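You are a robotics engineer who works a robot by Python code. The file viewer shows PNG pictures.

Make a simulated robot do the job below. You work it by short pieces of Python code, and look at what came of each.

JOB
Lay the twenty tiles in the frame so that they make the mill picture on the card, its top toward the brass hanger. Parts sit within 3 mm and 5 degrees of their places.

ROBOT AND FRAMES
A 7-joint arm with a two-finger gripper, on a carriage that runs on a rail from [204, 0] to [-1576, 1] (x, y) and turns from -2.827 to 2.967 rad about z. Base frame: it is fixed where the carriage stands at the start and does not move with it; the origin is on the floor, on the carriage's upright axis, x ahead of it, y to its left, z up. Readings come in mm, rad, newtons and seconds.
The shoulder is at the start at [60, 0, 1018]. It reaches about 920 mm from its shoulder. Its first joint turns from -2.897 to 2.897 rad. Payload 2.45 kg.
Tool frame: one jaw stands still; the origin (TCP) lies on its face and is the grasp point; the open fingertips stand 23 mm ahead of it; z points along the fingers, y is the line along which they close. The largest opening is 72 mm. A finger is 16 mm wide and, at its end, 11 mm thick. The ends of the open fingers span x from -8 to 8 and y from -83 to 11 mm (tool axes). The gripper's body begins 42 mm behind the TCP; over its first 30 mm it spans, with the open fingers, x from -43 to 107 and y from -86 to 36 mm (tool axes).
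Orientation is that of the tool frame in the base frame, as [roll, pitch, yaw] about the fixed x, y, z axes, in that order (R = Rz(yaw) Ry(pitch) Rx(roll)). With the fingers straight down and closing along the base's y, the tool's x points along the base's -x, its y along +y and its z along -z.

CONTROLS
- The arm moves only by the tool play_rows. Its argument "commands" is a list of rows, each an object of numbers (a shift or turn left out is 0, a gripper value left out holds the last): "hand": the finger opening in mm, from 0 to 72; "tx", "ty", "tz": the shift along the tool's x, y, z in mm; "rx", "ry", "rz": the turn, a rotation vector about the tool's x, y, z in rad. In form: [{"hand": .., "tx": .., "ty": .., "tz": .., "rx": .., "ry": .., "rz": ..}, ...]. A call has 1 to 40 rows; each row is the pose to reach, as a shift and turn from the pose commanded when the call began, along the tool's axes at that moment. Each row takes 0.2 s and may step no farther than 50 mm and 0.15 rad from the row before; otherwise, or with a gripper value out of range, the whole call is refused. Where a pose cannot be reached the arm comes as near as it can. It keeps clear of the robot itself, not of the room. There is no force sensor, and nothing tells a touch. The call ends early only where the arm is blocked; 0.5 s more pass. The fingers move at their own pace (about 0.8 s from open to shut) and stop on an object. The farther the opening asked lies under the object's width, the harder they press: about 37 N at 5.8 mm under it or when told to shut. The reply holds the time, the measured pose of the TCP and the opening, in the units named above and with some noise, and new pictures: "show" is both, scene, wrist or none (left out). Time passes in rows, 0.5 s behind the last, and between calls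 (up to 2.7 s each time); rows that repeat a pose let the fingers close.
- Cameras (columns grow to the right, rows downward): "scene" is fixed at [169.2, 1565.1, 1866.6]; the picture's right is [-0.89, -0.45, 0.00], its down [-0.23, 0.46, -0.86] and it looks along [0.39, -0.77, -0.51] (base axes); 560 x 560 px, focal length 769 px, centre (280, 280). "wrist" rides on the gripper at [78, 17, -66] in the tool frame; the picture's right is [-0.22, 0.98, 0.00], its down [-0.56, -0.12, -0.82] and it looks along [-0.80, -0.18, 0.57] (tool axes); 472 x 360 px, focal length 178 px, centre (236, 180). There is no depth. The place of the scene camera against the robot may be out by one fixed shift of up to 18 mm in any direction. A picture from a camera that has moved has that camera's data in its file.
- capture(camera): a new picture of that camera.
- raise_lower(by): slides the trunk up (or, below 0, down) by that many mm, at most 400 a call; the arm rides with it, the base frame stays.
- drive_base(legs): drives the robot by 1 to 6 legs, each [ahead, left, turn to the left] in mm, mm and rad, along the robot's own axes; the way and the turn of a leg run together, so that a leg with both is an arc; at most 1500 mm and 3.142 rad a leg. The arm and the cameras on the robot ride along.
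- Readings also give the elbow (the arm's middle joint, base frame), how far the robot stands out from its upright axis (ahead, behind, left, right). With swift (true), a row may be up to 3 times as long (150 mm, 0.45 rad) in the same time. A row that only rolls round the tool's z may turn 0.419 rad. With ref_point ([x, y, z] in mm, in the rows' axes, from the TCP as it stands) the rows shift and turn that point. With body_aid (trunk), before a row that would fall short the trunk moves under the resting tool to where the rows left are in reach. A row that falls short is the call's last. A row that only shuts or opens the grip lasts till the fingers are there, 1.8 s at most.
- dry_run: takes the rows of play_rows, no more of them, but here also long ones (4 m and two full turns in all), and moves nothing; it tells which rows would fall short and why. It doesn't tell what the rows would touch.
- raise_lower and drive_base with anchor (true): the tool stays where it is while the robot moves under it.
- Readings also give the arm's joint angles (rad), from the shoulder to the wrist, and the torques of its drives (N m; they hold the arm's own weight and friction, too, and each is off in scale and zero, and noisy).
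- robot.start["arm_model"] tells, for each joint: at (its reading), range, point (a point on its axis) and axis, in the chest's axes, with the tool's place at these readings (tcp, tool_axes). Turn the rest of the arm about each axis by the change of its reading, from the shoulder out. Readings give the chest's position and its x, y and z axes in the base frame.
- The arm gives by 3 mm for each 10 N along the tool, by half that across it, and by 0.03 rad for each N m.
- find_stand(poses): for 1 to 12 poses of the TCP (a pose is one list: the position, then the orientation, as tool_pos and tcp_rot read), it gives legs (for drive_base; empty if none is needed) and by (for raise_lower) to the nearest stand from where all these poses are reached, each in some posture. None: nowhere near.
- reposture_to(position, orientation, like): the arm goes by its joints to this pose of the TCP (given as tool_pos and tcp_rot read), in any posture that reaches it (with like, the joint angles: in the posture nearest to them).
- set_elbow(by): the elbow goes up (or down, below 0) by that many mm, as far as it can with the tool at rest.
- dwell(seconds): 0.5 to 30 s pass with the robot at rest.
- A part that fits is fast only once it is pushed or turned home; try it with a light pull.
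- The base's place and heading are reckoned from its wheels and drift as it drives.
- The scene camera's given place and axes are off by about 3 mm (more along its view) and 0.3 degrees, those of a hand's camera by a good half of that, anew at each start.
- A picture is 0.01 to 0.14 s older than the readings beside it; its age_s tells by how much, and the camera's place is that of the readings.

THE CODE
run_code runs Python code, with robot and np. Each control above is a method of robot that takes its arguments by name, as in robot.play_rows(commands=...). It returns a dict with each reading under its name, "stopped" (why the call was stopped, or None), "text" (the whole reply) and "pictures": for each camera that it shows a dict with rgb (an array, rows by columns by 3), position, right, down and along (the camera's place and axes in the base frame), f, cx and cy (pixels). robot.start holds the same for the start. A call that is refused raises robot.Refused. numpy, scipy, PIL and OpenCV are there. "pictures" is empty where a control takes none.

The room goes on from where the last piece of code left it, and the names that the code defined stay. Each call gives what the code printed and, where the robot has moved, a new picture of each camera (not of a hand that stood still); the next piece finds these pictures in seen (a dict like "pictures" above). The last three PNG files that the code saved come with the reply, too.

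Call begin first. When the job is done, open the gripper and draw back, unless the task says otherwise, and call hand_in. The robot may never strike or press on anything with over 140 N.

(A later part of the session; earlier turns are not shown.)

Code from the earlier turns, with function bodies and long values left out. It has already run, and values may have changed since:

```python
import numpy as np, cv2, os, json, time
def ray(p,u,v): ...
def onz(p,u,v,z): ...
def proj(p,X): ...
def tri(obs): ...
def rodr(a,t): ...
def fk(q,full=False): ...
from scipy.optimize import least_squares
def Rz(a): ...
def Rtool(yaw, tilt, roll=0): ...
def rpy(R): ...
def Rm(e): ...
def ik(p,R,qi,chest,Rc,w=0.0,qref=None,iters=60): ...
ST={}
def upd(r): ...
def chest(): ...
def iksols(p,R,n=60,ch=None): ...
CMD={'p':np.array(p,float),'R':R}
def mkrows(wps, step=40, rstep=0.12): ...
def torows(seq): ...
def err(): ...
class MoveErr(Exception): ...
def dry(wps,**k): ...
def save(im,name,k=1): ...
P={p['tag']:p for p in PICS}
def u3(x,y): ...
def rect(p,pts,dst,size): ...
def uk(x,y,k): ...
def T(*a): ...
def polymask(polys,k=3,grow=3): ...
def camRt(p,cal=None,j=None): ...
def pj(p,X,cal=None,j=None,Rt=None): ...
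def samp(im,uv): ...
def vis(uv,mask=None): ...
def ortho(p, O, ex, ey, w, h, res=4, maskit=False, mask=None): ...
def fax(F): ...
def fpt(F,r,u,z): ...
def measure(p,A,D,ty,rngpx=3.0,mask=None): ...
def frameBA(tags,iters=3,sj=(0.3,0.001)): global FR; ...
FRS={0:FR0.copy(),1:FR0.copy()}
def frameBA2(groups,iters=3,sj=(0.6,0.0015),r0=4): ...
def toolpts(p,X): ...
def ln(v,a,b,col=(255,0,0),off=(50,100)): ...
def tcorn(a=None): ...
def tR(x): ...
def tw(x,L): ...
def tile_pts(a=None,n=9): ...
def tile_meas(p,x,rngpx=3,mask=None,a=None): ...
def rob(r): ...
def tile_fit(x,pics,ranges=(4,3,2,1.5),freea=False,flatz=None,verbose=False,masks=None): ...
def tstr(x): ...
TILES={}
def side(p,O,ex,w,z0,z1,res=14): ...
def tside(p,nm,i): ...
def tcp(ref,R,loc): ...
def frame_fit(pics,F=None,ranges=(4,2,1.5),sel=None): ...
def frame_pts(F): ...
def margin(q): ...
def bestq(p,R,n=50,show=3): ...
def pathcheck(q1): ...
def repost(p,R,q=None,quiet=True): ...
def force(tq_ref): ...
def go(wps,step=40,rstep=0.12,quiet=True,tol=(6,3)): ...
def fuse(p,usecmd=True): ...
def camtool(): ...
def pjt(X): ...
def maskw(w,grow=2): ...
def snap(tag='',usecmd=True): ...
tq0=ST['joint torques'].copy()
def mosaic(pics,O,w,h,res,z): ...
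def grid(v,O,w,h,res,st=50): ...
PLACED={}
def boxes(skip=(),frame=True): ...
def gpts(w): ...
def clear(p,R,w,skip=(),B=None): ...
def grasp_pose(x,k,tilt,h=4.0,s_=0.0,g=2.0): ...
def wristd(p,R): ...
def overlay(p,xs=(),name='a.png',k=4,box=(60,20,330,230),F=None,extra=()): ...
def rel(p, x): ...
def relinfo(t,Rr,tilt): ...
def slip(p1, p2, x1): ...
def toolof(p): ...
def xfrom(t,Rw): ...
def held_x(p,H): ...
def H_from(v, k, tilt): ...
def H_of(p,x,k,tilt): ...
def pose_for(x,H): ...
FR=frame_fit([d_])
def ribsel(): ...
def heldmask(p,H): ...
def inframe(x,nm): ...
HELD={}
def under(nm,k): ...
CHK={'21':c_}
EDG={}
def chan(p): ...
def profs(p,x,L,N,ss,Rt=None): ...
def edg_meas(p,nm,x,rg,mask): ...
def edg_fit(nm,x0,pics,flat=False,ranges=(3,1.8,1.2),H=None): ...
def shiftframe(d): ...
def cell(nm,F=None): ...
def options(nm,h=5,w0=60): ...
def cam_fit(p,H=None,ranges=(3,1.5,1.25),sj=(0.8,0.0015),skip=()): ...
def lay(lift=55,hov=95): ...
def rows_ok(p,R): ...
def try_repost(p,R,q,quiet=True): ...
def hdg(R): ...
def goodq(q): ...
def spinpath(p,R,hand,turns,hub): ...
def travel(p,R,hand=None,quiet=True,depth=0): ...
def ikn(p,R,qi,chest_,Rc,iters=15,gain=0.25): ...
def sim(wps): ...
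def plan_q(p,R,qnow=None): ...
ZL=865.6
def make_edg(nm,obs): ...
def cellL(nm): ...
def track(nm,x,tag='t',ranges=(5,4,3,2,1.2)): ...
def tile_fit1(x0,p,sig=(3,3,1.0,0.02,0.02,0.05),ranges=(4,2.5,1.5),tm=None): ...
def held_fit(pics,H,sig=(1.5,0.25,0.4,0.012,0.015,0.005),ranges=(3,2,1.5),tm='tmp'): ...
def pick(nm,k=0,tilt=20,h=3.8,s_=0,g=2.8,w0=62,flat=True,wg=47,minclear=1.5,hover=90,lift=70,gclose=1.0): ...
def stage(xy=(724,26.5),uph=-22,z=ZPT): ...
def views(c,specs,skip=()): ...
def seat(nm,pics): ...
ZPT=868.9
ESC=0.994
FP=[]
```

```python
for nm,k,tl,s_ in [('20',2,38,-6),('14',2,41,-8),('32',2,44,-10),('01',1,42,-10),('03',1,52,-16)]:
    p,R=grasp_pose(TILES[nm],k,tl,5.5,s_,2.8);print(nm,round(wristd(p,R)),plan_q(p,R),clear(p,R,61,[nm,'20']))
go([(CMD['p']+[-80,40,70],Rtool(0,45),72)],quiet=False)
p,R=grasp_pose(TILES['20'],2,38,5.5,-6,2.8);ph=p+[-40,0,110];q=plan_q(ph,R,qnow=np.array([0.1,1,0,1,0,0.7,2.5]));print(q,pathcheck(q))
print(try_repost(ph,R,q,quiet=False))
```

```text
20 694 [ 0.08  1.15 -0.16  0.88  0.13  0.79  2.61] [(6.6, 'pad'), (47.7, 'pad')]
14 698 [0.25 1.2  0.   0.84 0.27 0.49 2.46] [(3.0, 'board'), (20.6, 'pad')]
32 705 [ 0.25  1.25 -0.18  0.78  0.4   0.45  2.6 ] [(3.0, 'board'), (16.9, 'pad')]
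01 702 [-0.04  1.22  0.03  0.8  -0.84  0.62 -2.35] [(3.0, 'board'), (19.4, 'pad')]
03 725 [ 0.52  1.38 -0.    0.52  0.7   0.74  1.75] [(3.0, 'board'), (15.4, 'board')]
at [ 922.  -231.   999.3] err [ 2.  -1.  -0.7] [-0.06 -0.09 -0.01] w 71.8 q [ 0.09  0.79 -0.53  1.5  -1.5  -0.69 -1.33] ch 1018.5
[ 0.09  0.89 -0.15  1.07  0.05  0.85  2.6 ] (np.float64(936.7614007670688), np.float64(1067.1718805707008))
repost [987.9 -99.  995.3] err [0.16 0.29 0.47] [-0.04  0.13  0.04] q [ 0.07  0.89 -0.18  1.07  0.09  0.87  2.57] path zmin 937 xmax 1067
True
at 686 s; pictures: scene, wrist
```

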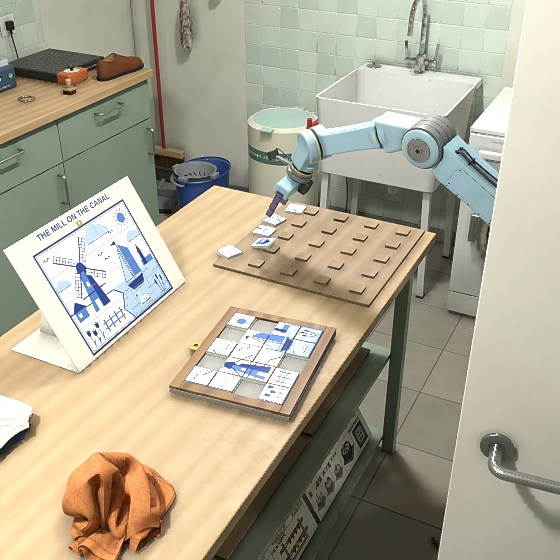

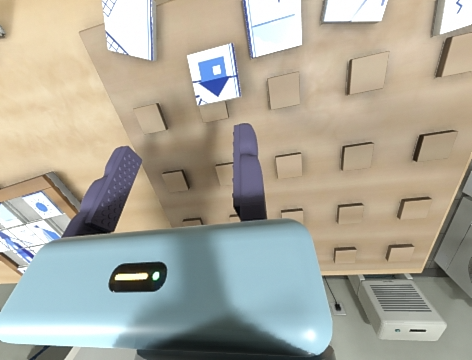

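```python
pick('20',2,38,h=5.8,s_=-6,flat=False,w0=61);i1=HELD['ims'];save(np.hstack(i1),'a.png')
go([(CMD['p']+[-120,30,10],None,None)])
stage();pick('20',0,20,h=3.4);lay()
```

```text
pick 20 clear [(6.4, 'pad'), (47.5, 'pad')] wrist 694
 hover d [ 1.34 -0.57 -0.41] [ 1.13 -1.    0.04] [-0.59  0.42 -0.12] {'n': 28, 'ne': 0, 'res': 0.09}
 at grasp s,gap,depth [-5.93  2.42  5.81] [-0.99  0.74 -0.34] {'n': 65, 'ne': 38, 'res': 0.04}
 then [-6.58  2.16  6.13] {'n': 67, 'ne': 38, 'res': 0.03}
 held w 50.5 s -6.80 y -0.07 depth 5.92 rpy [-0.73  0.67  0.05] n 21/35 res 0.06 slip [-0.04  0.   -0.04  0.99]
stage 20 [(5.3, 'pad'), (31.6, 'pad')] wrist 593
 staged [ 0.2   0.76 -0.41] -0.4938934699516484 {'n': 25, 'ne': 0, 'res': 0.09}
pick 20 clear [(9.5, 'pad'), (63.1, 'board')] wrist 396
 hover d [-0.61 -0.34 -0.27] [-0.05 -0.12 -0.06] [ 0.   -0.    0.23] {'n': 27, 'ne': 0, 'res': 0.09}
 at grasp s,gap,depth [-1.41  2.63  3.34] [0.09 0.19 0.16] {'n': 69, 'ne': 42, 'res': 0.08}
 then [-1.67  2.14  3.58] {'n': 69, 'ne': 42, 'res': 0.09}
 held w 50.8 s -1.56 y -0.24 depth 3.49 rpy [0.13 0.32 0.04] n 22/36 res 0.07 slip [-0.02 -0.03  0.09  0.99]
lay 20 drop 4.2 wrist 646
  j [ 0.13  0.18 -0.81] [-0.01  0.04 -0.  ] n 0/18/311 res 0.11 slip [ 0.05 -0.03 -0.13  0.93]
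  off [ 0.85 -0.68 10.91  0.01 -0.07 -0.11] n 0/17/285 res 0.11
  off [-0.45  0.58  9.43  0.05 -0.1  -0.08] n 0/16/274 res 0.11
  off [-0.25  0.1   6.18  0.03 -0.06 -0.07] n 0/16/245 res 0.11
  off [-0.11  0.43  3.91  0.02 -0.08 -0.06] n 0/16/245 res 0.11
   j [-0.28 -0.   -0.07] [-0.02  0.02  0.03] n 0/25/352 res 0.13
 seat 20 free [ 0.36  0.8   0.64  0.04 -0.07 -0.15] n 72 res 0.04 | flat [ 0.3   0.55 -0.13] n 72 res 0.07
  at release [ 0.26  0.08  1.96  0.13 -0.   -0.14] n 69 res 0.05
at 727 s; pictures: scene, wrist, a.png, t20.png
```

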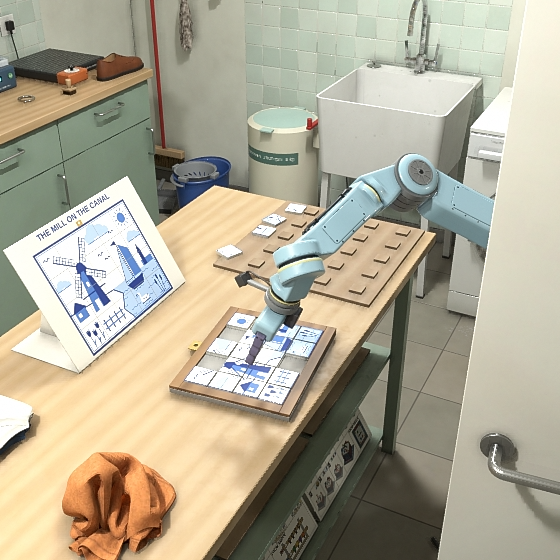

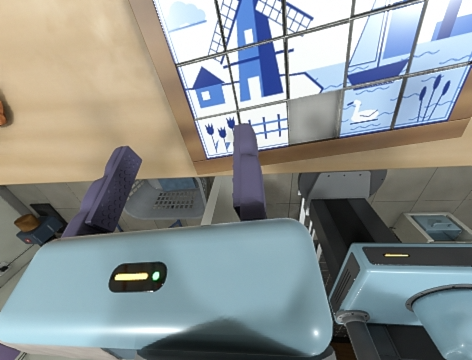

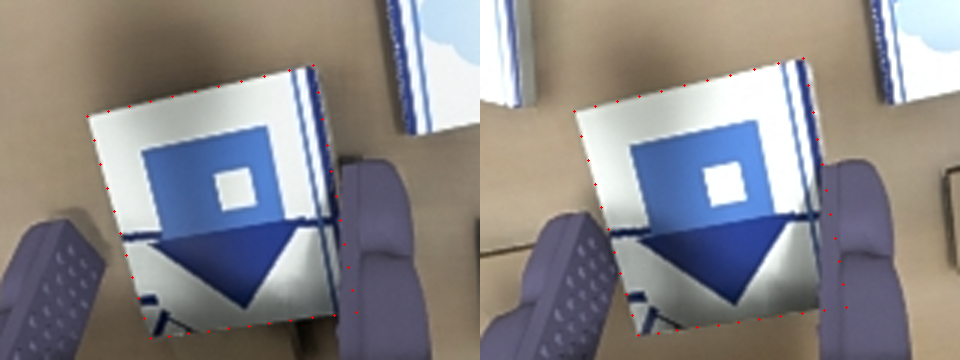

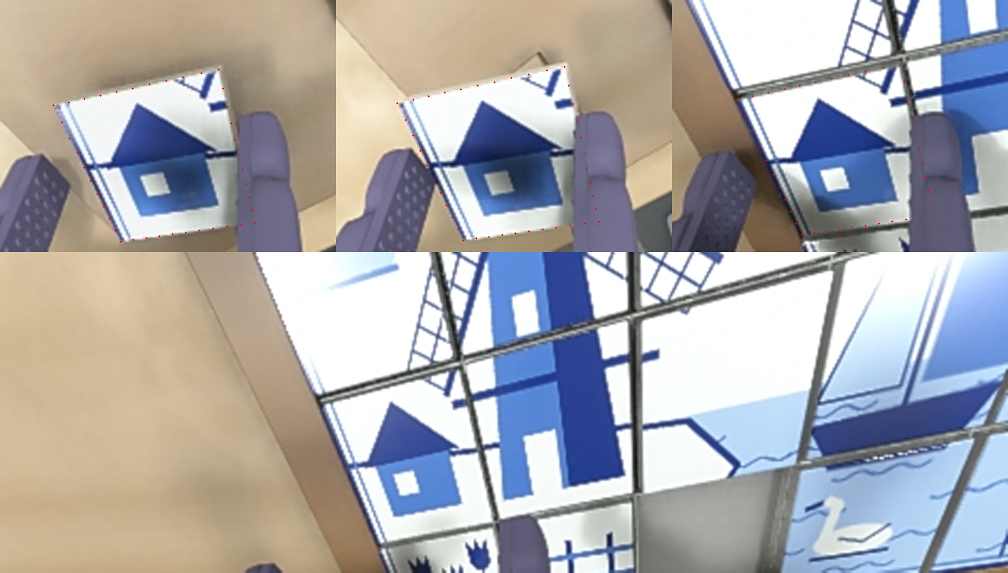

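```python
def far(nm,k,tl,s_,t2=20):
    p,R=grasp_pose(TILES[nm],k,tl,5.5,s_,2.8);rad=p-[260,0,p[2]];rad/=np.linalg.norm(rad);ph=p-rad*70+[0,0,125]
    qg=plan_q(p,R);c,Rc=chest();qh,e=ikn(ph,R,qg,c,Rc);print('approach q',qh,e)
    # come to the same wrist posture as at the grasp
    hub=np.array([800,(CMD['p'][1]+ph[1])/2*0.5,1010.]);done=False
    for turns in (0,1,-1):
        w=spinpath(ph,R,72,turns,hub);qq=sim(w)
        if qq is not None and np.abs(qq-qh).max()<0.7: go(w,step=45,rstep=0.14);done=True;break
    print(ST['joint angles'])
    if not done or np.abs(ST['joint angles']-qh).max()>0.9:
        if not try_repost(ph,R,qh): raise MoveErr('approach')
    pick(nm,k,tl,h=5.5,s_=s_,w0=61);save(np.hstack(HELD['ims']),'g%s.png'%nm,0.7)
    go([(CMD['p']-rad*120+[0,0,10],None,None)])
    stage();pick(nm,0,t2,h=3.4);lay()
far('14',2,41,-8)
```

```text
approach q [0.25 0.83 0.01 1.25 0.31 0.46 2.44] 6.501587971283476e-05
[ 0.23  0.83 -0.04  1.25  0.38  0.47  2.37]
pick 14 clear [(3.0, 'board'), (20.6, 'pad')] wrist 696
 hover d [ 0.52 -1.   -0.01] [ 0.94 -0.45 -0.45] [-0.02  0.    0.21] {'n': 28, 'ne': 0, 'res': 0.09}
 at grasp s,gap,depth [-8.25  3.59  5.44] [ 0.03  0.07 -0.12] {'n': 54, 'ne': 26, 'res': 0.1}
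 then [-8.21  1.2   5.63] {'n': 55, 'ne': 26, 'res': 0.09}
 held w 50.9 s -8.38 y -0.16 depth 5.59 rpy [-0.04  0.11  0.03] n 22/24 res 0.09 slip [ 0.   -0.01  0.03  0.99]
stage 14 [(5.0, 'pad'), (29.3, 'pad')] wrist 601
 staged [-0.34  0.16 -0.19] -0.9096854323709791 {'n': 26, 'ne': 0, 'res': 0.07}
pick 14 clear [(9.9, 'pad'), (63.1, 'board')] wrist 396
 hover d [-0.19  0.3  -0.15] [ 0.01 -0.06 -0.62] [-0.04  0.01  0.1 ] {'n': 28, 'ne': 0, 'res': 0.07}
 at grasp s,gap,depth [-2.31  3.43  3.24] [-0.07  0.2   0.22] {'n': 50, 'ne': 21, 'res': 0.1}
 then [-1.76  1.41  3.28] {'n': 49, 'ne': 22, 'res': 0.11}
 held w 50.6 s -1.81 y -0.12 depth 3.30 rpy [0.04 0.28 0.07] n 20/19 res 0.11 slip [-0.05 -0.01 -0.09  0.99]
lay 14 drop 4.0 wrist 588
  j [0.03 0.11 0.26] [ 0.   -0.01 -0.05] n 0/18/201 res 0.16 slip [ 0.05 -0.01  0.05  0.82]
  off [ 1.22  0.4   9.95 -0.13 -0.02 -0.18] n 0/14/108 res 0.09
  off [ 0.16  0.34  9.85 -0.12 -0.03 -0.21] n 0/14/107 res 0.09
  off [-0.83  0.24  6.21 -0.1  -0.02 -0.17] n 0/13/103 res 0.10
  off [-0.19  0.04  5.66 -0.11  0.01 -0.18] n 0/13/106 res 0.12
  off [ 0.29  0.43  3.82 -0.11 -0.06 -0.14] n 0/12/111 res 0.07
   j [-0.49 -0.46  0.18] [-0.01 -0.03  0.03] n 0/11/363 res 0.10
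 seat 14 free [ 0.75  0.76  2.07 -0.61 -0.94 -0.17] n 46 res 0.07 | flat [ 0.54  0.2  -0.3 ] n 46 res 0.10
  at release [ 0.95  0.52  2.56 -0.37 -0.9  -0.15] n 40 res 0.09
Traceback (most recent call last):
  File "code72", line 16, in <module>
    far('14',2,41,-8)
    ~~~^^^^^^^^^^^^^^
  File "code72", line 15, in far
    stage();pick(nm,0,t2,h=3.4);lay()
                                ~~~^^
  File "code46", line 43, in lay
    if not ok: raise MoveErr('seating doubtful')
               ^^^^^^^^^^^^^^^^^^^^^^^^^^^^^^^^^
MoveErr: seating doubtful
at 781 s; pictures: scene, wrist, g14.png, t14.png
```

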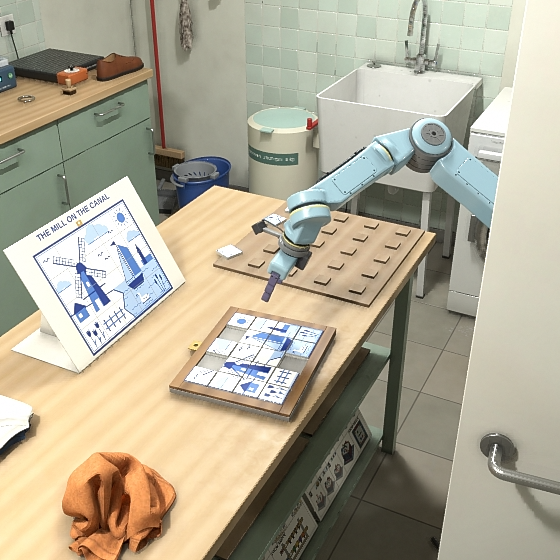

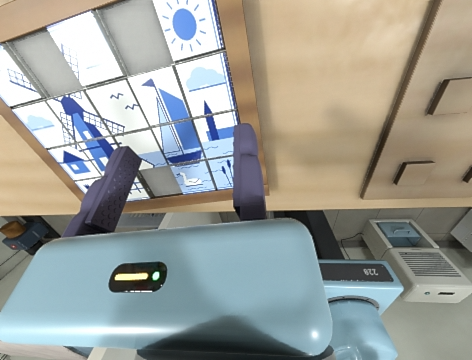

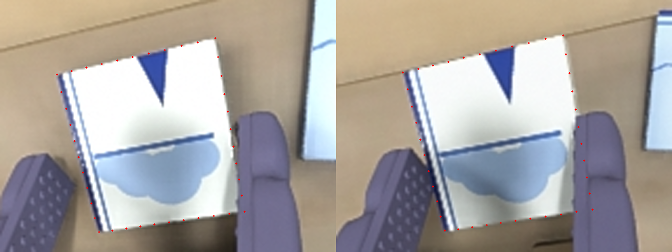

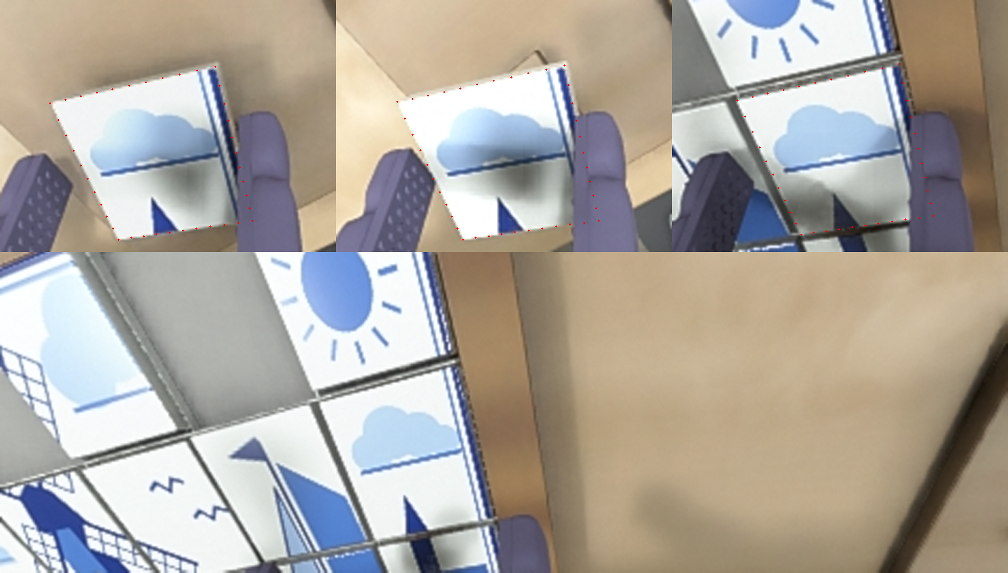

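```python
V=views(cell('14'),[(6.5,10,10,890),(-83.5,5,10,890),(-173.5,5,0,890)],skip=('14',))
for nm in ['14','04','24','13']: seat(nm,V)
save(np.vstack([overlay(a,[],None,3,(20,30,420,190)) for a in V]),'a.png')
```

```text
j [ 0.31 -0.01  0.19] [ 0.02 -0.   -0.01] n 0/9/144 res 0.09
j [-0.62  0.47 -0.41] [-0.03 -0.01  0.02] n 0/47/159 res 0.16
j [0.44 0.21 0.4 ] [-0.02  0.    0.05] n 0/26/253 res 0.14
 seat 14 free [ 0.44  0.06 -0.07  0.11 -0.6  -0.21] n 124 res 0.08 | flat [ 0.44  0.06 -0.23] n 123 res 0.10
 seat 04 free [ 0.66 -0.28 -0.01 -0.17  0.08 -0.37] n 156 res 0.12 | flat [ 0.66 -0.28 -0.37] n 156 res 0.12
 seat 24 free [ 0.77 -0.42 -0.03 -0.49  0.33  0.37] n 141 res 0.11 | flat [ 0.76 -0.44  0.34] n 141 res 0.10
 seat 13 free [ 0.68 -0.29 -0.05  0.07 -0.14  0.11] n 121 res 0.06 | flat [ 0.68 -0.28  0.13] n 121 res 0.07
at 794 s; pictures: scene, wrist, a.png
```

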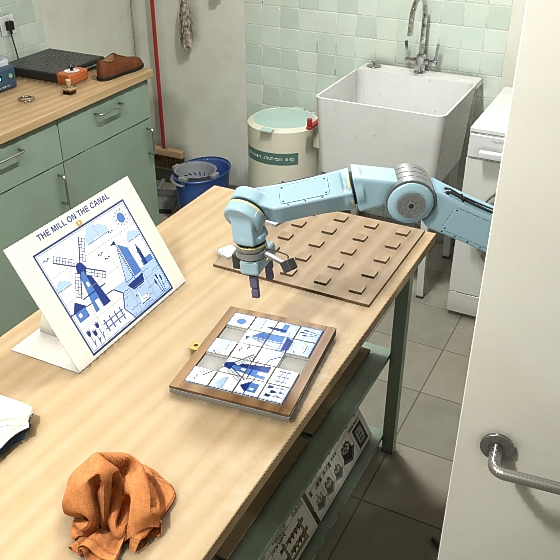

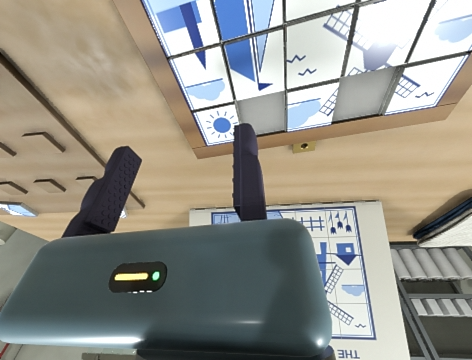

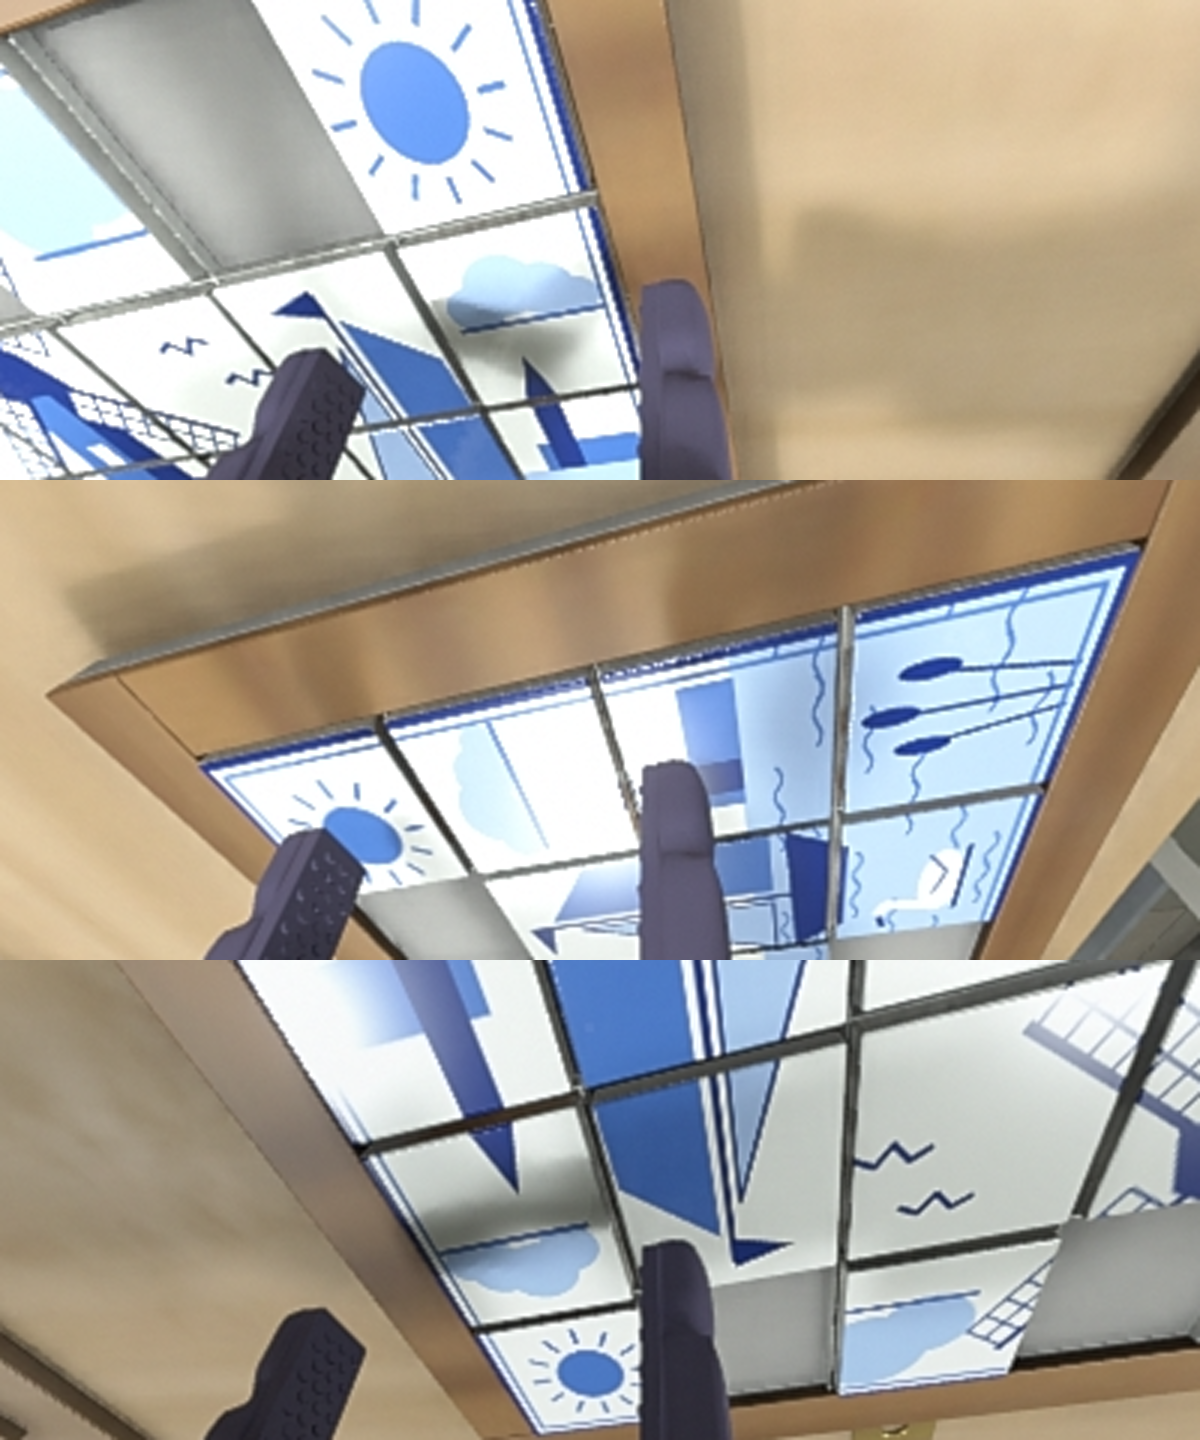

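```python
def seat(nm,pics):
    x,info=edg_fit(nm,cellL(nm),pics);xf,i2=edg_fit(nm,cellL(nm),pics,True);e=inframe(x,nm);e[2]=x[2]-ZL
    print(' seat',nm,'free',e,info,'| flat',inframe(xf,nm)[[0,1,5]],i2);PLACED[nm]=xf;TILES[nm]=xf
    return abs(e[2])<2.5 and np.hypot(e[3],e[4])<2.5
far('32',2,44,-10)
```

```text
approach q [ 0.24  0.86 -0.13  1.22  0.38  0.38  2.57] 8.531054442642357e-08
[-0.1   1.02 -0.88  1.21  1.2   0.77  2.  ]
pick 32 clear [(3.0, 'board'), (16.9, 'pad')] wrist 703
 hover d [1.58 0.7  0.22] [1.05 0.28 0.07] [ 0.01 -0.   -0.23] {'n': 28, 'ne': 0, 'res': 0.11}
 at grasp s,gap,depth [-9.79  2.92  5.11] [-0.09 -0.17 -0.31] {'n': 64, 'ne': 35, 'res': 0.04}
 then [-9.39  1.32  5.57] {'n': 64, 'ne': 35, 'res': 0.08}
 held w 50.8 s -9.66 y -0.01 depth 5.59 rpy [ 0.07 -0.19  0.01] n 24/35 res 0.08 slip [0.05 0.08 0.06 0.99]
stage 32 [(5.0, 'pad'), (26.0, 'pad')] wrist 609
 staged [ 0.59 -0.7  -0.4 ] -1.1785141624109046 {'n': 28, 'ne': 0, 'res': 0.15}
pick 32 clear [(10.6, 'pad'), (63.1, 'board')] wrist 397
 hover d [-1.16  0.13  0.03] [-1.2   0.95  0.11] [ 0.  -0.   0.1] {'n': 28, 'ne': 0, 'res': 0.09}
 at grasp s,gap,depth [-3.05  3.47  2.46] [-0.15  0.12  0.37] {'n': 61, 'ne': 32, 'res': 0.1}
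 then [-2.99  0.68  3.65] {'n': 60, 'ne': 33, 'res': 0.09}
 held w 50.8 s -3.10 y -0.05 depth 3.74 rpy [-0.07  0.12  0.06] n 19/32 res 0.08 slip [-0.02 -0.03  0.    0.99]
lay 32 drop 4.4 wrist 537
  j [ 1.33 -0.3  -0.19] [-0.04 -0.    0.01] n 0/24/297 res 0.17 slip [-0.04 -0.05  0.09  0.93]
  off [ 0.16  0.45  9.57 -0.18 -0.07 -0.11] n 0/23/282 res 0.17
  off [ 0.25  0.47  6.87 -0.13 -0.08 -0.11] n 0/21/281 res 0.17
  off [ 0.27  0.48  3.89 -0.12 -0.1  -0.09] n 0/20/279 res 0.17
  off [ 0.04 -0.03  4.19 -0.17 -0.05 -0.11] n 0/20/279 res 0.17
   j [ 0.19 -0.09 -0.02] [ 0.05 -0.01  0.03] n 0/25/378 res 0.15
 seat 32 free [ 0.2  -0.49  0.39 -0.23  0.26  0.02] n 60 res 0.06 | flat [ 0.13 -0.64 -0.04] n 60 res 0.06
  at release [ 0.34 -0.21  1.13 -0.06  0.11 -0.01] n 59 res 0.05
at 841 s; pictures: scene, wrist, g32.png, t32.png
```

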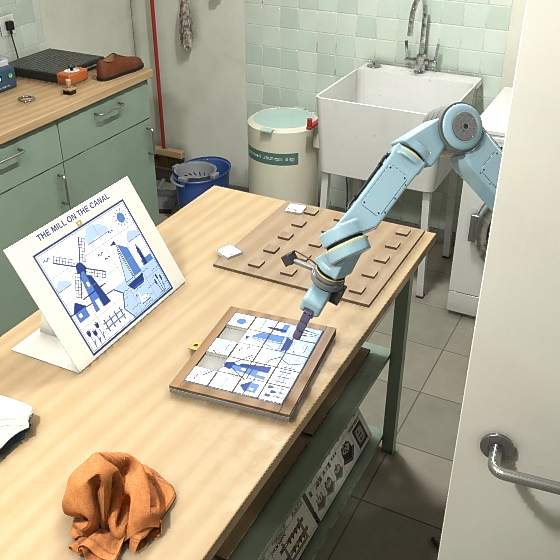

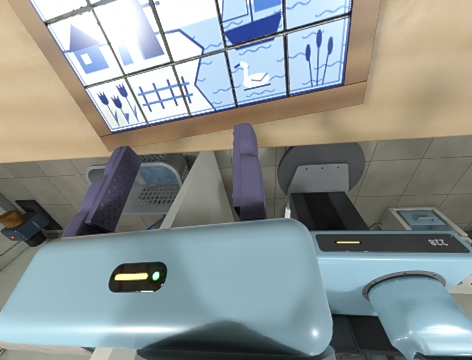

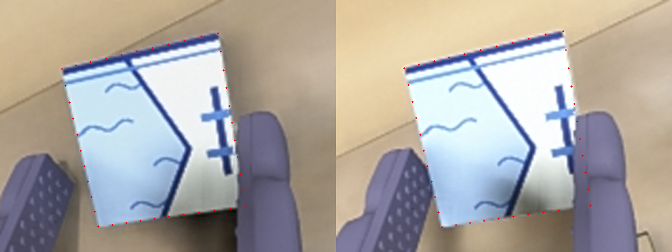

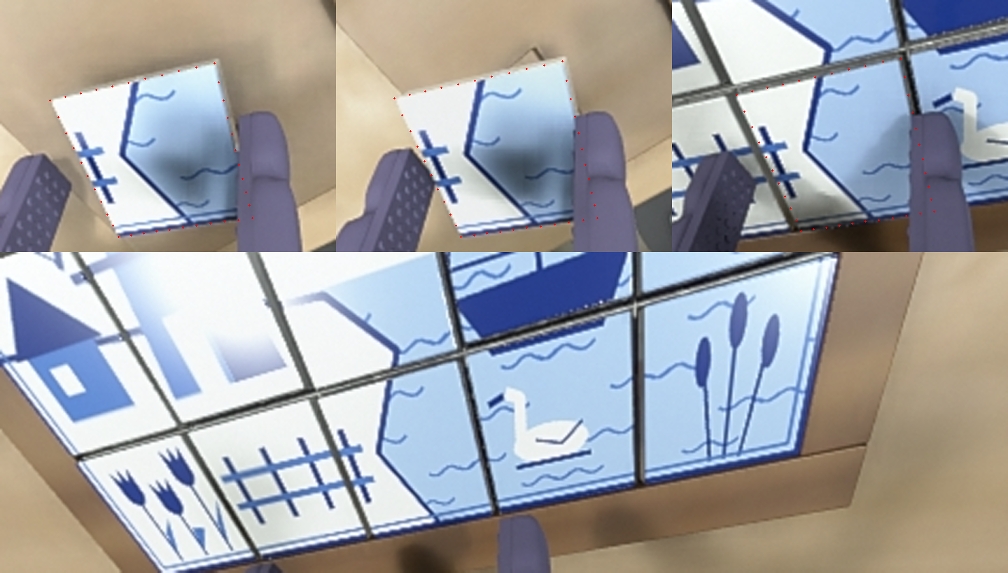

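```python
far('01',1,42,-11,t2=24)
```

```text
approach q [-0.06  0.84  0.    1.23 -0.85  0.58 -2.29] 1.8417759211158364e-05
[ 0.18  0.89  0.47  1.23 -1.4   0.8  -2.11]
pick 01 clear [(3.0, 'board'), (19.4, 'pad')] wrist 700
 hover d [ 0.7  -0.99 -0.05] [ 0.73 -1.24 -0.3 ] [-0.03  0.01  0.38] {'n': 29, 'ne': 0, 'res': 0.12}
 at grasp s,gap,depth [-10.98   2.77   6.22] [0.05 0.02 0.28] {'n': 51, 'ne': 23, 'res': 0.1}
 then [-11.06   0.94   5.06] {'n': 50, 'ne': 23, 'res': 0.1}
 held w 50.9 s -11.11 y 0.02 depth 5.19 rpy [ 0.1  -0.23  0.17] n 23/22 res 0.11 slip [-0.13 -0.01 -0.02  0.99]
stage 01 [(5.6, 'pad'), (28.9, 'pad')] wrist 449
 staged [-0.34  0.96 -0.91] -0.9424533401463419 {'n': 28, 'ne': 0, 'res': 0.13}
pick 01 clear [(9.4, 'pad'), (59.2, 'board')] wrist 384
 hover d [ 0.58 -0.33 -0.2 ] [-1.26  0.14 -0.46] [-0.01 -0.04 -0.37] {'n': 27, 'ne': 0, 'res': 0.15}
 at grasp s,gap,depth [-1.47  2.64  2.5 ] [-0.29 -0.01 -0.36] {'n': 45, 'ne': 21, 'res': 0.08}
 then [-1.72  1.47  3.77] {'n': 47, 'ne': 21, 'res': 0.06}
 held w 50.7 s -1.89 y -0.15 depth 3.70 rpy [-0.27 -0.14 -0.2 ] n 22/21 res 0.11 slip [ 0.    0.09 -0.05  0.99]
lay 01 drop 4.4 wrist 695
  j [-0.44  0.09 -1.07] [-0.04  0.01 -0.  ] n 0/28/291 res 0.08 slip [-0.01 -0.24 -0.05  0.82]
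  off [ 0.14 -0.15  9.97 -0.06 -0.11  0.09] n 0/32/201 res 0.08
  off [ 0.31 -0.23  6.69 -0.07 -0.1   0.07] n 0/30/190 res 0.07
  off [-0.5   0.03  4.7  -0.02 -0.13  0.12] n 0/30/189 res 0.08
  off [-0.53  0.19  3.66 -0.03 -0.13  0.09] n 0/30/175 res 0.07
  off [-0.08  1.09  3.77 -0.01 -0.07  0.09] n 0/29/191 res 0.08
  off [ 0.35  0.69  3.99 -0.09 -0.1   0.06] n 0/29/177 res 0.07
   j [-0.32 -0.23  0.52] [0.02 0.04 0.08] n 0/35/624 res 0.09
 seat 01 free [ 0.64 -0.35  0.4   0.08 -0.04 -0.18] n 44 res 0.03 | flat [ 0.63 -0.5  -0.09] n 44 res 0.04
  at release [ 1.39 -0.01  0.73 -0.28 -0.35 -0.13] n 40 res 0.04
at 884 s; pictures: scene, wrist, g01.png, t01.png
```

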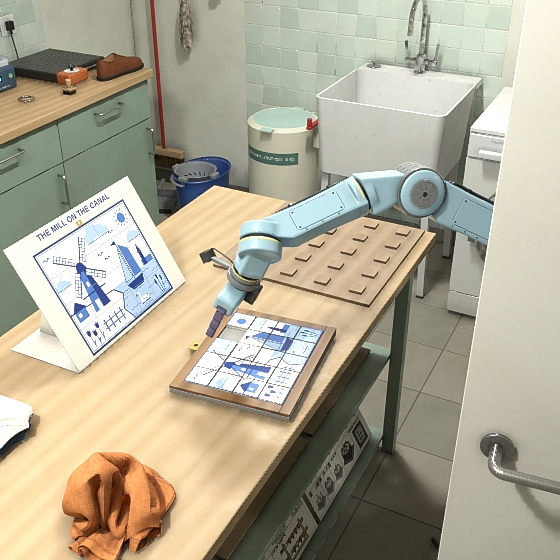

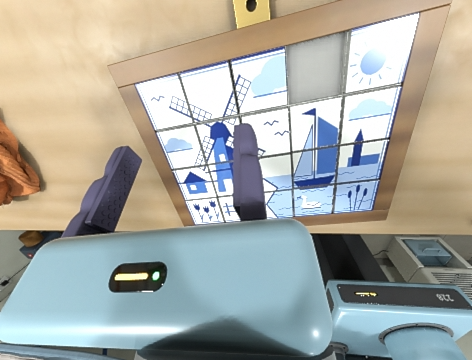

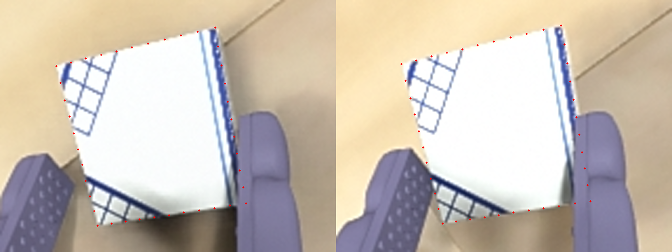

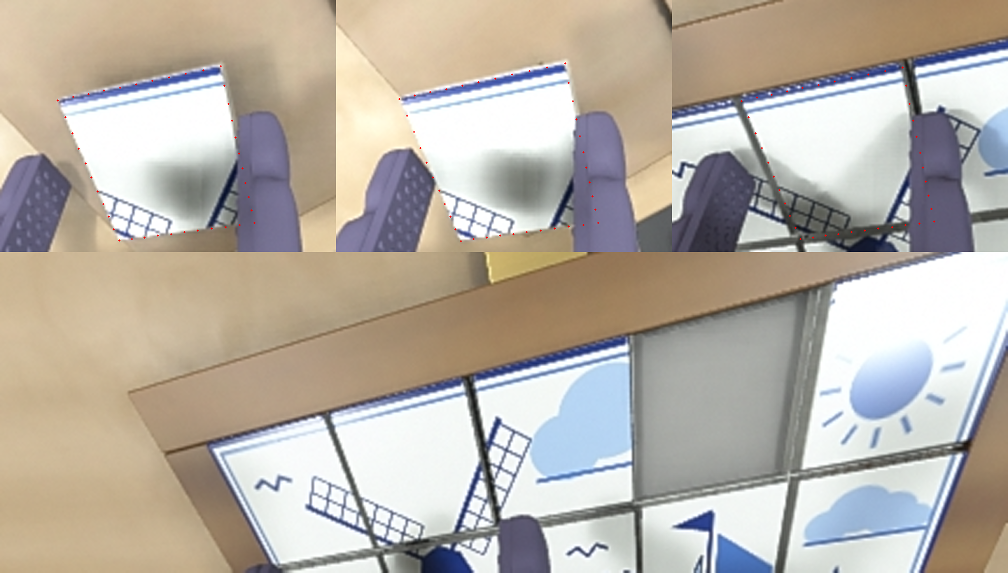

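```python
far('03',1,52,-16)
```

```text
approach q [0.54 0.94 0.03 1.12 0.88 0.63 1.56] 0.0020224482640373814
[ 0.04  1.52 -1.75  1.12  1.92  1.75  1.36]
Traceback (most recent call last):
  File "code76", line 2, in <module>
    far('03',1,52,-16)
    ~~~^^^^^^^^^^^^^^^
  File "code72", line 12, in far
    if not try_repost(ph,R,qh): raise MoveErr('approach')
                                ^^^^^^^^^^^^^^^^^^^^^^^^^
MoveErr: approach
at 896 s; pictures: scene, wrist
```

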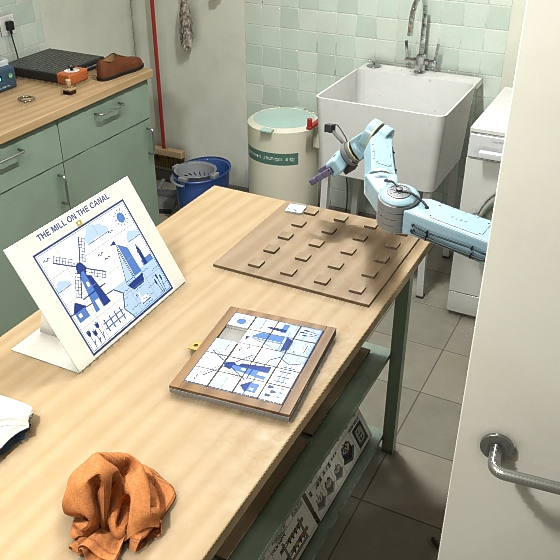

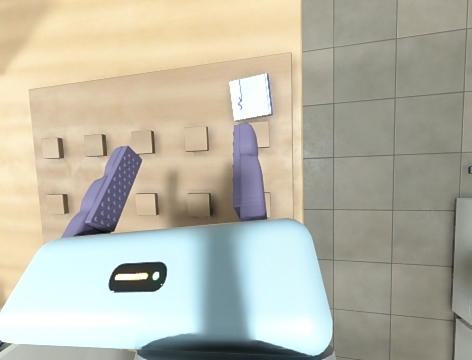

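```python
print(ST['elbow'])
r=upd(robot.set_elbow(by=250));print(r['text']);print(err())
```

```text
[ 663.6  -49.2 1055.2]
clock: 899.4
tool_pos: [968.2, -314.5, 999.9]
tcp_rot: [3.138, -0.91, 0.11]
width: 72.1
joint angles: [0.421, 0.951, -0.225, 1.126, 1.11, 0.759, 1.415]
joint torques: [-2.31, -31.46, -2.71, -9.65, 0.58, 0.34, 0.11]
elbow: [579.0, -153.1, 1233.9]
out of reach, approached as far as the arm can: row 1
trunk travel left (down, up): [-508.0, 82.0]
robot x, y, heading: [200.2, 1.4, 0.001]
stands out: [791.0, 1986.0, 226.0, 386.0]
chest position: [199.4, 0.2, 1024.1]
chest axes: [[1.0, 0.0014, 0.0001], [-0.0014, 1.0, 0.0002], [-0.0001, -0.0002, 1.0]]
(array([-0.02, -1.33, -0.06]), array([-0.11, -0.15,  0.02]))
at 899 s; pictures: scene, wrist
```

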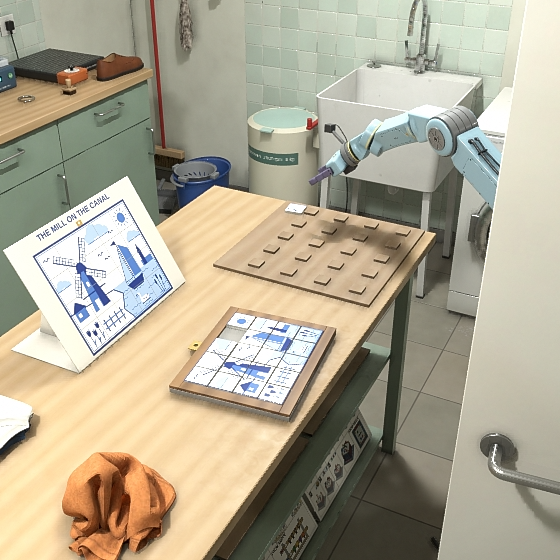

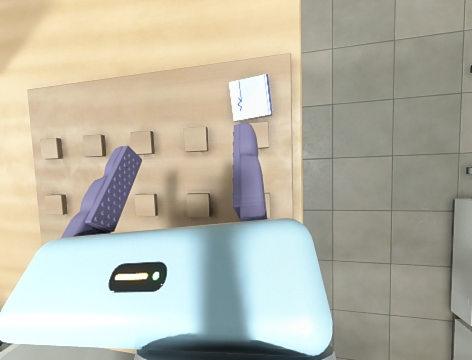

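```python
p,R=grasp_pose(TILES['03'],1,52,5.5,-16,2.8)
t_=dry([(p+[0,0,24],R,61),(p+[2,-1,0],R,61)])['text'];print(t_)
if 'every row' in t_:
    pick('03',1,52,h=5.5,s_=-16,w0=61);save(np.hstack(HELD['ims']),'g03.png',0.7);print(ST['joint angles'],ST['elbow'])
    rad=p-[260,0,p[2]];rad/=np.linalg.norm(rad);go([(CMD['p']-rad*120+[0,60,10],None,None)],quiet=False)
```

```text
every row is in reach
pick 03 clear [(3.0, 'board'), (15.4, 'board')] wrist 726
 hover d [ 0.05 -0.59  0.42] [ 0.39 -1.53 -0.57] [-0.02  0.02 -0.54] {'n': 28, 'ne': 0, 'res': 0.1}
 at grasp s,gap,depth [-14.75   2.3    4.64] [ 0.04  0.07 -0.29] {'n': 42, 'ne': 13, 'res': 0.11}
 then [-15.31   1.78   6.23] {'n': 44, 'ne': 13, 'res': 0.1}
 held w 50.9 s -15.53 y 0.08 depth 6.38 rpy [-0.06 -0.29  0.06] n 27/13 res 0.11 slip [-0.06  0.01 -0.1   1.  ]
[ 0.42  1.07 -0.27  0.9   1.02  0.81  1.56] [ 598.1 -161.3 1187.3]
at [ 889.3 -216.7  999.6] err [-0.96  1.71  0.84] [-0.05  0.02  0.14] w 50.9 q [ 0.43  0.68 -0.02  1.69  1.57  0.5   0.95] ch 1024.2
at 908 s; pictures: scene, wrist, g03.png
```

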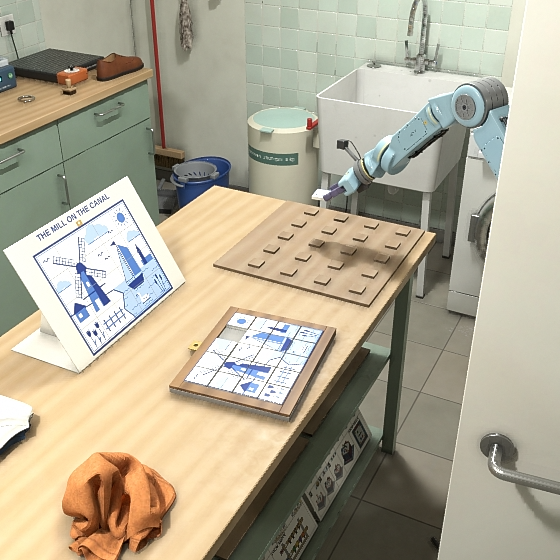

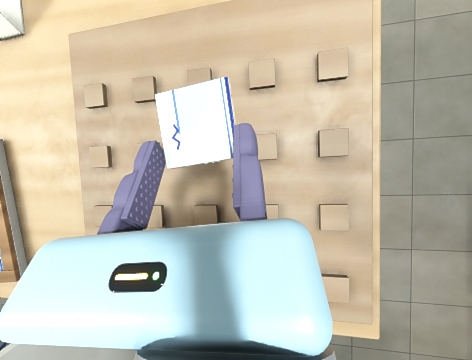

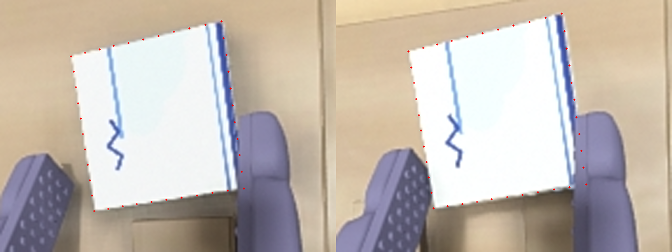

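```python
stage();print(ST['joint angles'],ST['elbow']);pick('03',0,20,h=3.4);lay()
```

```text
stage 03 [(7.7, 'pad'), (15.3, 'pad')] wrist 448
 staged [-0.09  0.34 -1.24] -0.49868667359667923 {'n': 28, 'ne': 0, 'res': 0.13}
[0.48 0.56 0.2  2.04 0.88 1.04 0.44] [ 482.2 -103.8 1350.8]
pick 03 clear [(9.8, 'pad'), (63.1, 'board')] wrist 396
 hover d [ 0.08  1.13 -0.09] [-0.06  1.79 -0.11] [ 0.01 -0.04 -0.38] {'n': 28, 'ne': 0, 'res': 0.11}
 at grasp s,gap,depth [-3.05  3.27  2.99] [-0.29  0.06 -0.35] {'n': 51, 'ne': 22, 'res': 0.1}
 then [-2.57  1.89  3.39] {'n': 50, 'ne': 23, 'res': 0.07}
 held w 50.8 s -3.18 y -0.11 depth 3.40 rpy [-0.26 -0.09 -0.13] n 22/23 res 0.11 slip [-0.03  0.08 -0.07  0.99]
lay 03 drop 4.1 wrist 657
  j [-0.07  0.74 -1.2 ] [ 0.04 -0.03  0.01] n 0/45/172 res 0.12 slip [-0.01 -0.1  -0.04  0.84]
  off [ 0.16 -0.15  9.83  0.05 -0.13 -0.02] n 0/37/171 res 0.12
  off [-1.09  0.11  5.61  0.01 -0.1  -0.02] n 0/36/183 res 0.11
  off [ 0.3   0.42  5.66  0.08 -0.09 -0.02] n 0/36/178 res 0.11
  off [ 0.45 -0.46  5.29  0.04  0.   -0.04] n 0/36/175 res 0.11
  off [-0.1   1.09  3.41  0.05 -0.08 -0.02] n 0/35/179 res 0.11
  off [ 0.01  0.65  3.39  0.02 -0.05 -0.04] n 0/36/177 res 0.11
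  off [-0.32  0.03  3.69  0.04 -0.08 -0.02] n 0/36/176 res 0.10
   j [-0.35 -0.08 -0.17] [ 0.04 -0.04  0.06] n 0/35/399 res 0.09
 seat 03 free [-0.1  -0.32  0.08  0.18  0.42 -0.6 ] n 44 res 0.04 | flat [-0.11 -0.36 -0.59] n 44 res 0.05
  at release [-0.01 -0.2   1.28 -0.61 -0.64 -0.45] n 43 res 0.06
at 944 s; pictures: scene, wrist, t03.png
```

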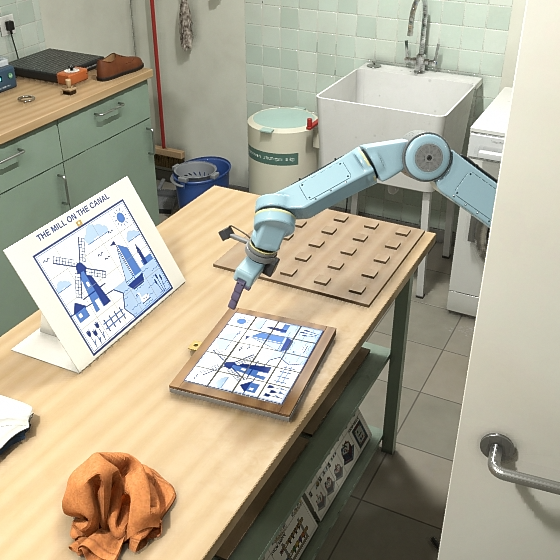

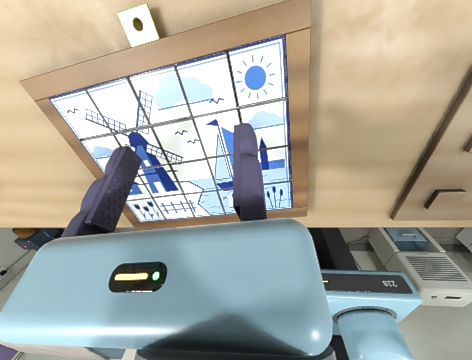

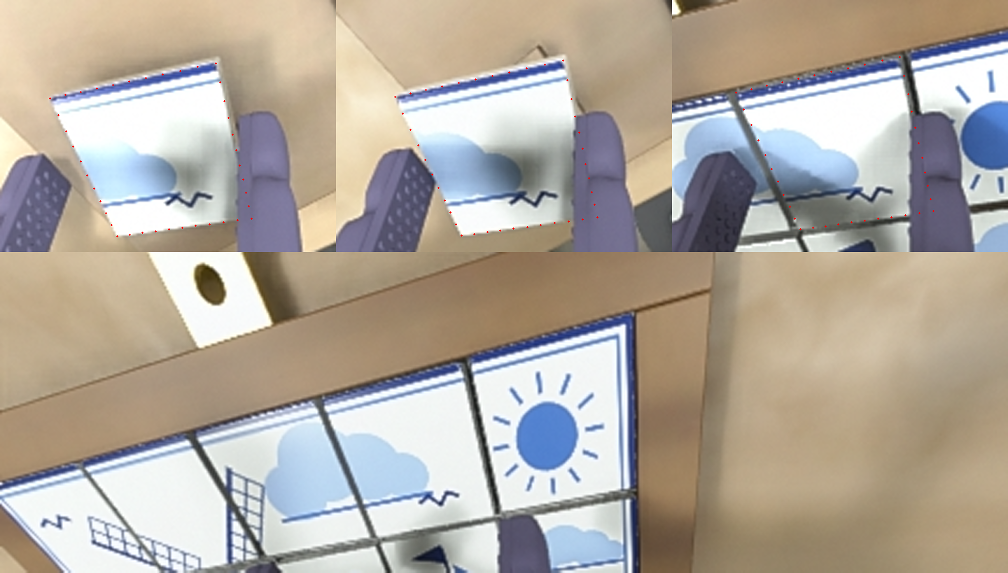

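```python
FA=FRS[0][:2].copy();FB=FRS[1][:2].copy();GOAL=(FA+FB)/2;print(GOAL,np.linalg.norm(FA-FB))
REL={}
for nm,x in PLACED.items(): REL[nm]=np.r_[Rz(-FR[2])@(x[:3]-[FR[0],FR[1],0]),0,0,x[5]-FR[2]]
def setframe(f):
    FR[:3]=f
    for nm,r_ in REL.items():
        PLACED[nm]=np.r_[Rz(f[2])@r_[:3]+[f[0],f[1],0],0,0,r_[5]+f[2]];TILES[nm]=PLACED[nm]
def frame_fit2(pics,f0,ranges=(8,5,3,2,1.3),verbose=True):
    f=np.array(f0,float)
    for rg in ranges:
        setframe(f);A,D,ty=frame_pts(FR);Rf=Rz(f[2]);obs=[]
        for p in pics:
            i,m,n=measure(p,A,D,ty,rg,p['mask']);k_=ty[i]==1;X=A[i[k_]];m=m[k_];n=n[k_];wt=np.ones(len(X));o=camRt(p)[1]
            if rg<=3:
                for nm,x in PLACED.items():
                    if np.hypot(*(x[:2]-o[:2]))<1.3*(o[2]-x[2]):
                        L,m2,n2=edg_meas(p,nm,x,max(rg*0.8,1.2),p['mask'])
                        if len(L): X=np.vstack([X,tw(x,L)]);m=np.vstack([m,m2]);n=np.vstack([n,n2]);wt=np.r_[wt,np.full(len(L),0.4)]
            obs.append((p,camRt(p),(X-[f[0],f[1],0])@Rf,m,n,wt))
        fs=f.copy()
        def fn(g,det=False):
            rr=np.concatenate([((pj(p,L@Rz(g[2]).T+[g[0],g[1],0],Rt=Rt)-m)*n).sum(1) for p,Rt,L,m,n,wt in obs])
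            return rr if det else np.r_[rob(rr/(0.35*rg))*np.concatenate([o[5] for o in obs]),(g-fs)/[5,5,.05]]
        f=least_squares(fn,f,x_scale=[1,1,.01],max_nfev=15).x
    setframe(f);rr=fn(f,True)
    if verbose:print('frame %.2f %.2f yaw %.2f n %d res %.2f | to goal %s'%(f[0],f[1],np.degrees(f[2]),len(rr),np.median(abs(rr)),Rz(-f[2])[:2,:2]@(GOAL-f[:2])))
    return f
def push_ready(side,tilt=25):
    hd_=FR[2]+(0 if side=='near' else np.pi/2);hv=np.array([np.cos(hd_),np.sin(hd_),0]);R=Rtool(np.degrees(hd_),tilt)
    wall=np.array([FR[0],FR[1],853.5])-hv*(FR[7]/2 if side=='near' else FR[6]/2)
    p=tcp(wall-hv*6,R,(8,-36,23));print(clear(p,R,72,skip=tuple(PLACED)),wristd(p,R))
    travel(p+[0,0,110],R,72);go([(p+[0,0,30],R,72),(p,R,72,8)],quiet=False);return hv
def push(hv,d,step=3,exp=None):
    a0=snap('pa',False);go([(CMD['p']+hv*d,None,72,step),(None,None,72)],tol=(14,4));a=snap('pb',False)
    mv=(a['ft']-a0['ft'])@hv if exp is None else exp
    print('pushed',round(d,1),'err',err()[0],'F',force(tq0));return frame_fit2([a],FR[:3]+np.r_[hv[:2]*mv,0])
hv=push_ready('near');tq0=ST['joint torques'].copy();frame_fit2([snap('x')],FR[:3])
push(hv,12,2,exp=1);push(hv,10,2.5)
```

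```text
[875.49 470.23] 95.93460028880945
[(4.4, 'table'), (59.9, 'frame')] 463.08915631711375
at [662.9 336.  870.9] err [-0.1  -0.45 -0.06] [ 0.04 -0.03  0.26] w 71.7 q [-0.84  0.69 -0.08  2.01 -1.25  0.27 -1.41] ch 1025.6
frame 812.30 389.26 yaw 6.87 n 124 res 0.48 | to goal [72.41 72.83]
pushed 12 err [-5.82 -1.22  1.44] F [17.54  5.83  0.67]
frame 812.40 389.55 yaw 6.50 n 147 res 0.31 | to goal [71.81 73.02]
pushed 10 err [-6.65 -1.16  2.24] F [19.14  4.06 -2.24]
frame 820.57 391.90 yaw 7.09 n 160 res 0.29 | to goal [64.16 70.95]
at 950 s; pictures: scene, wrist
```

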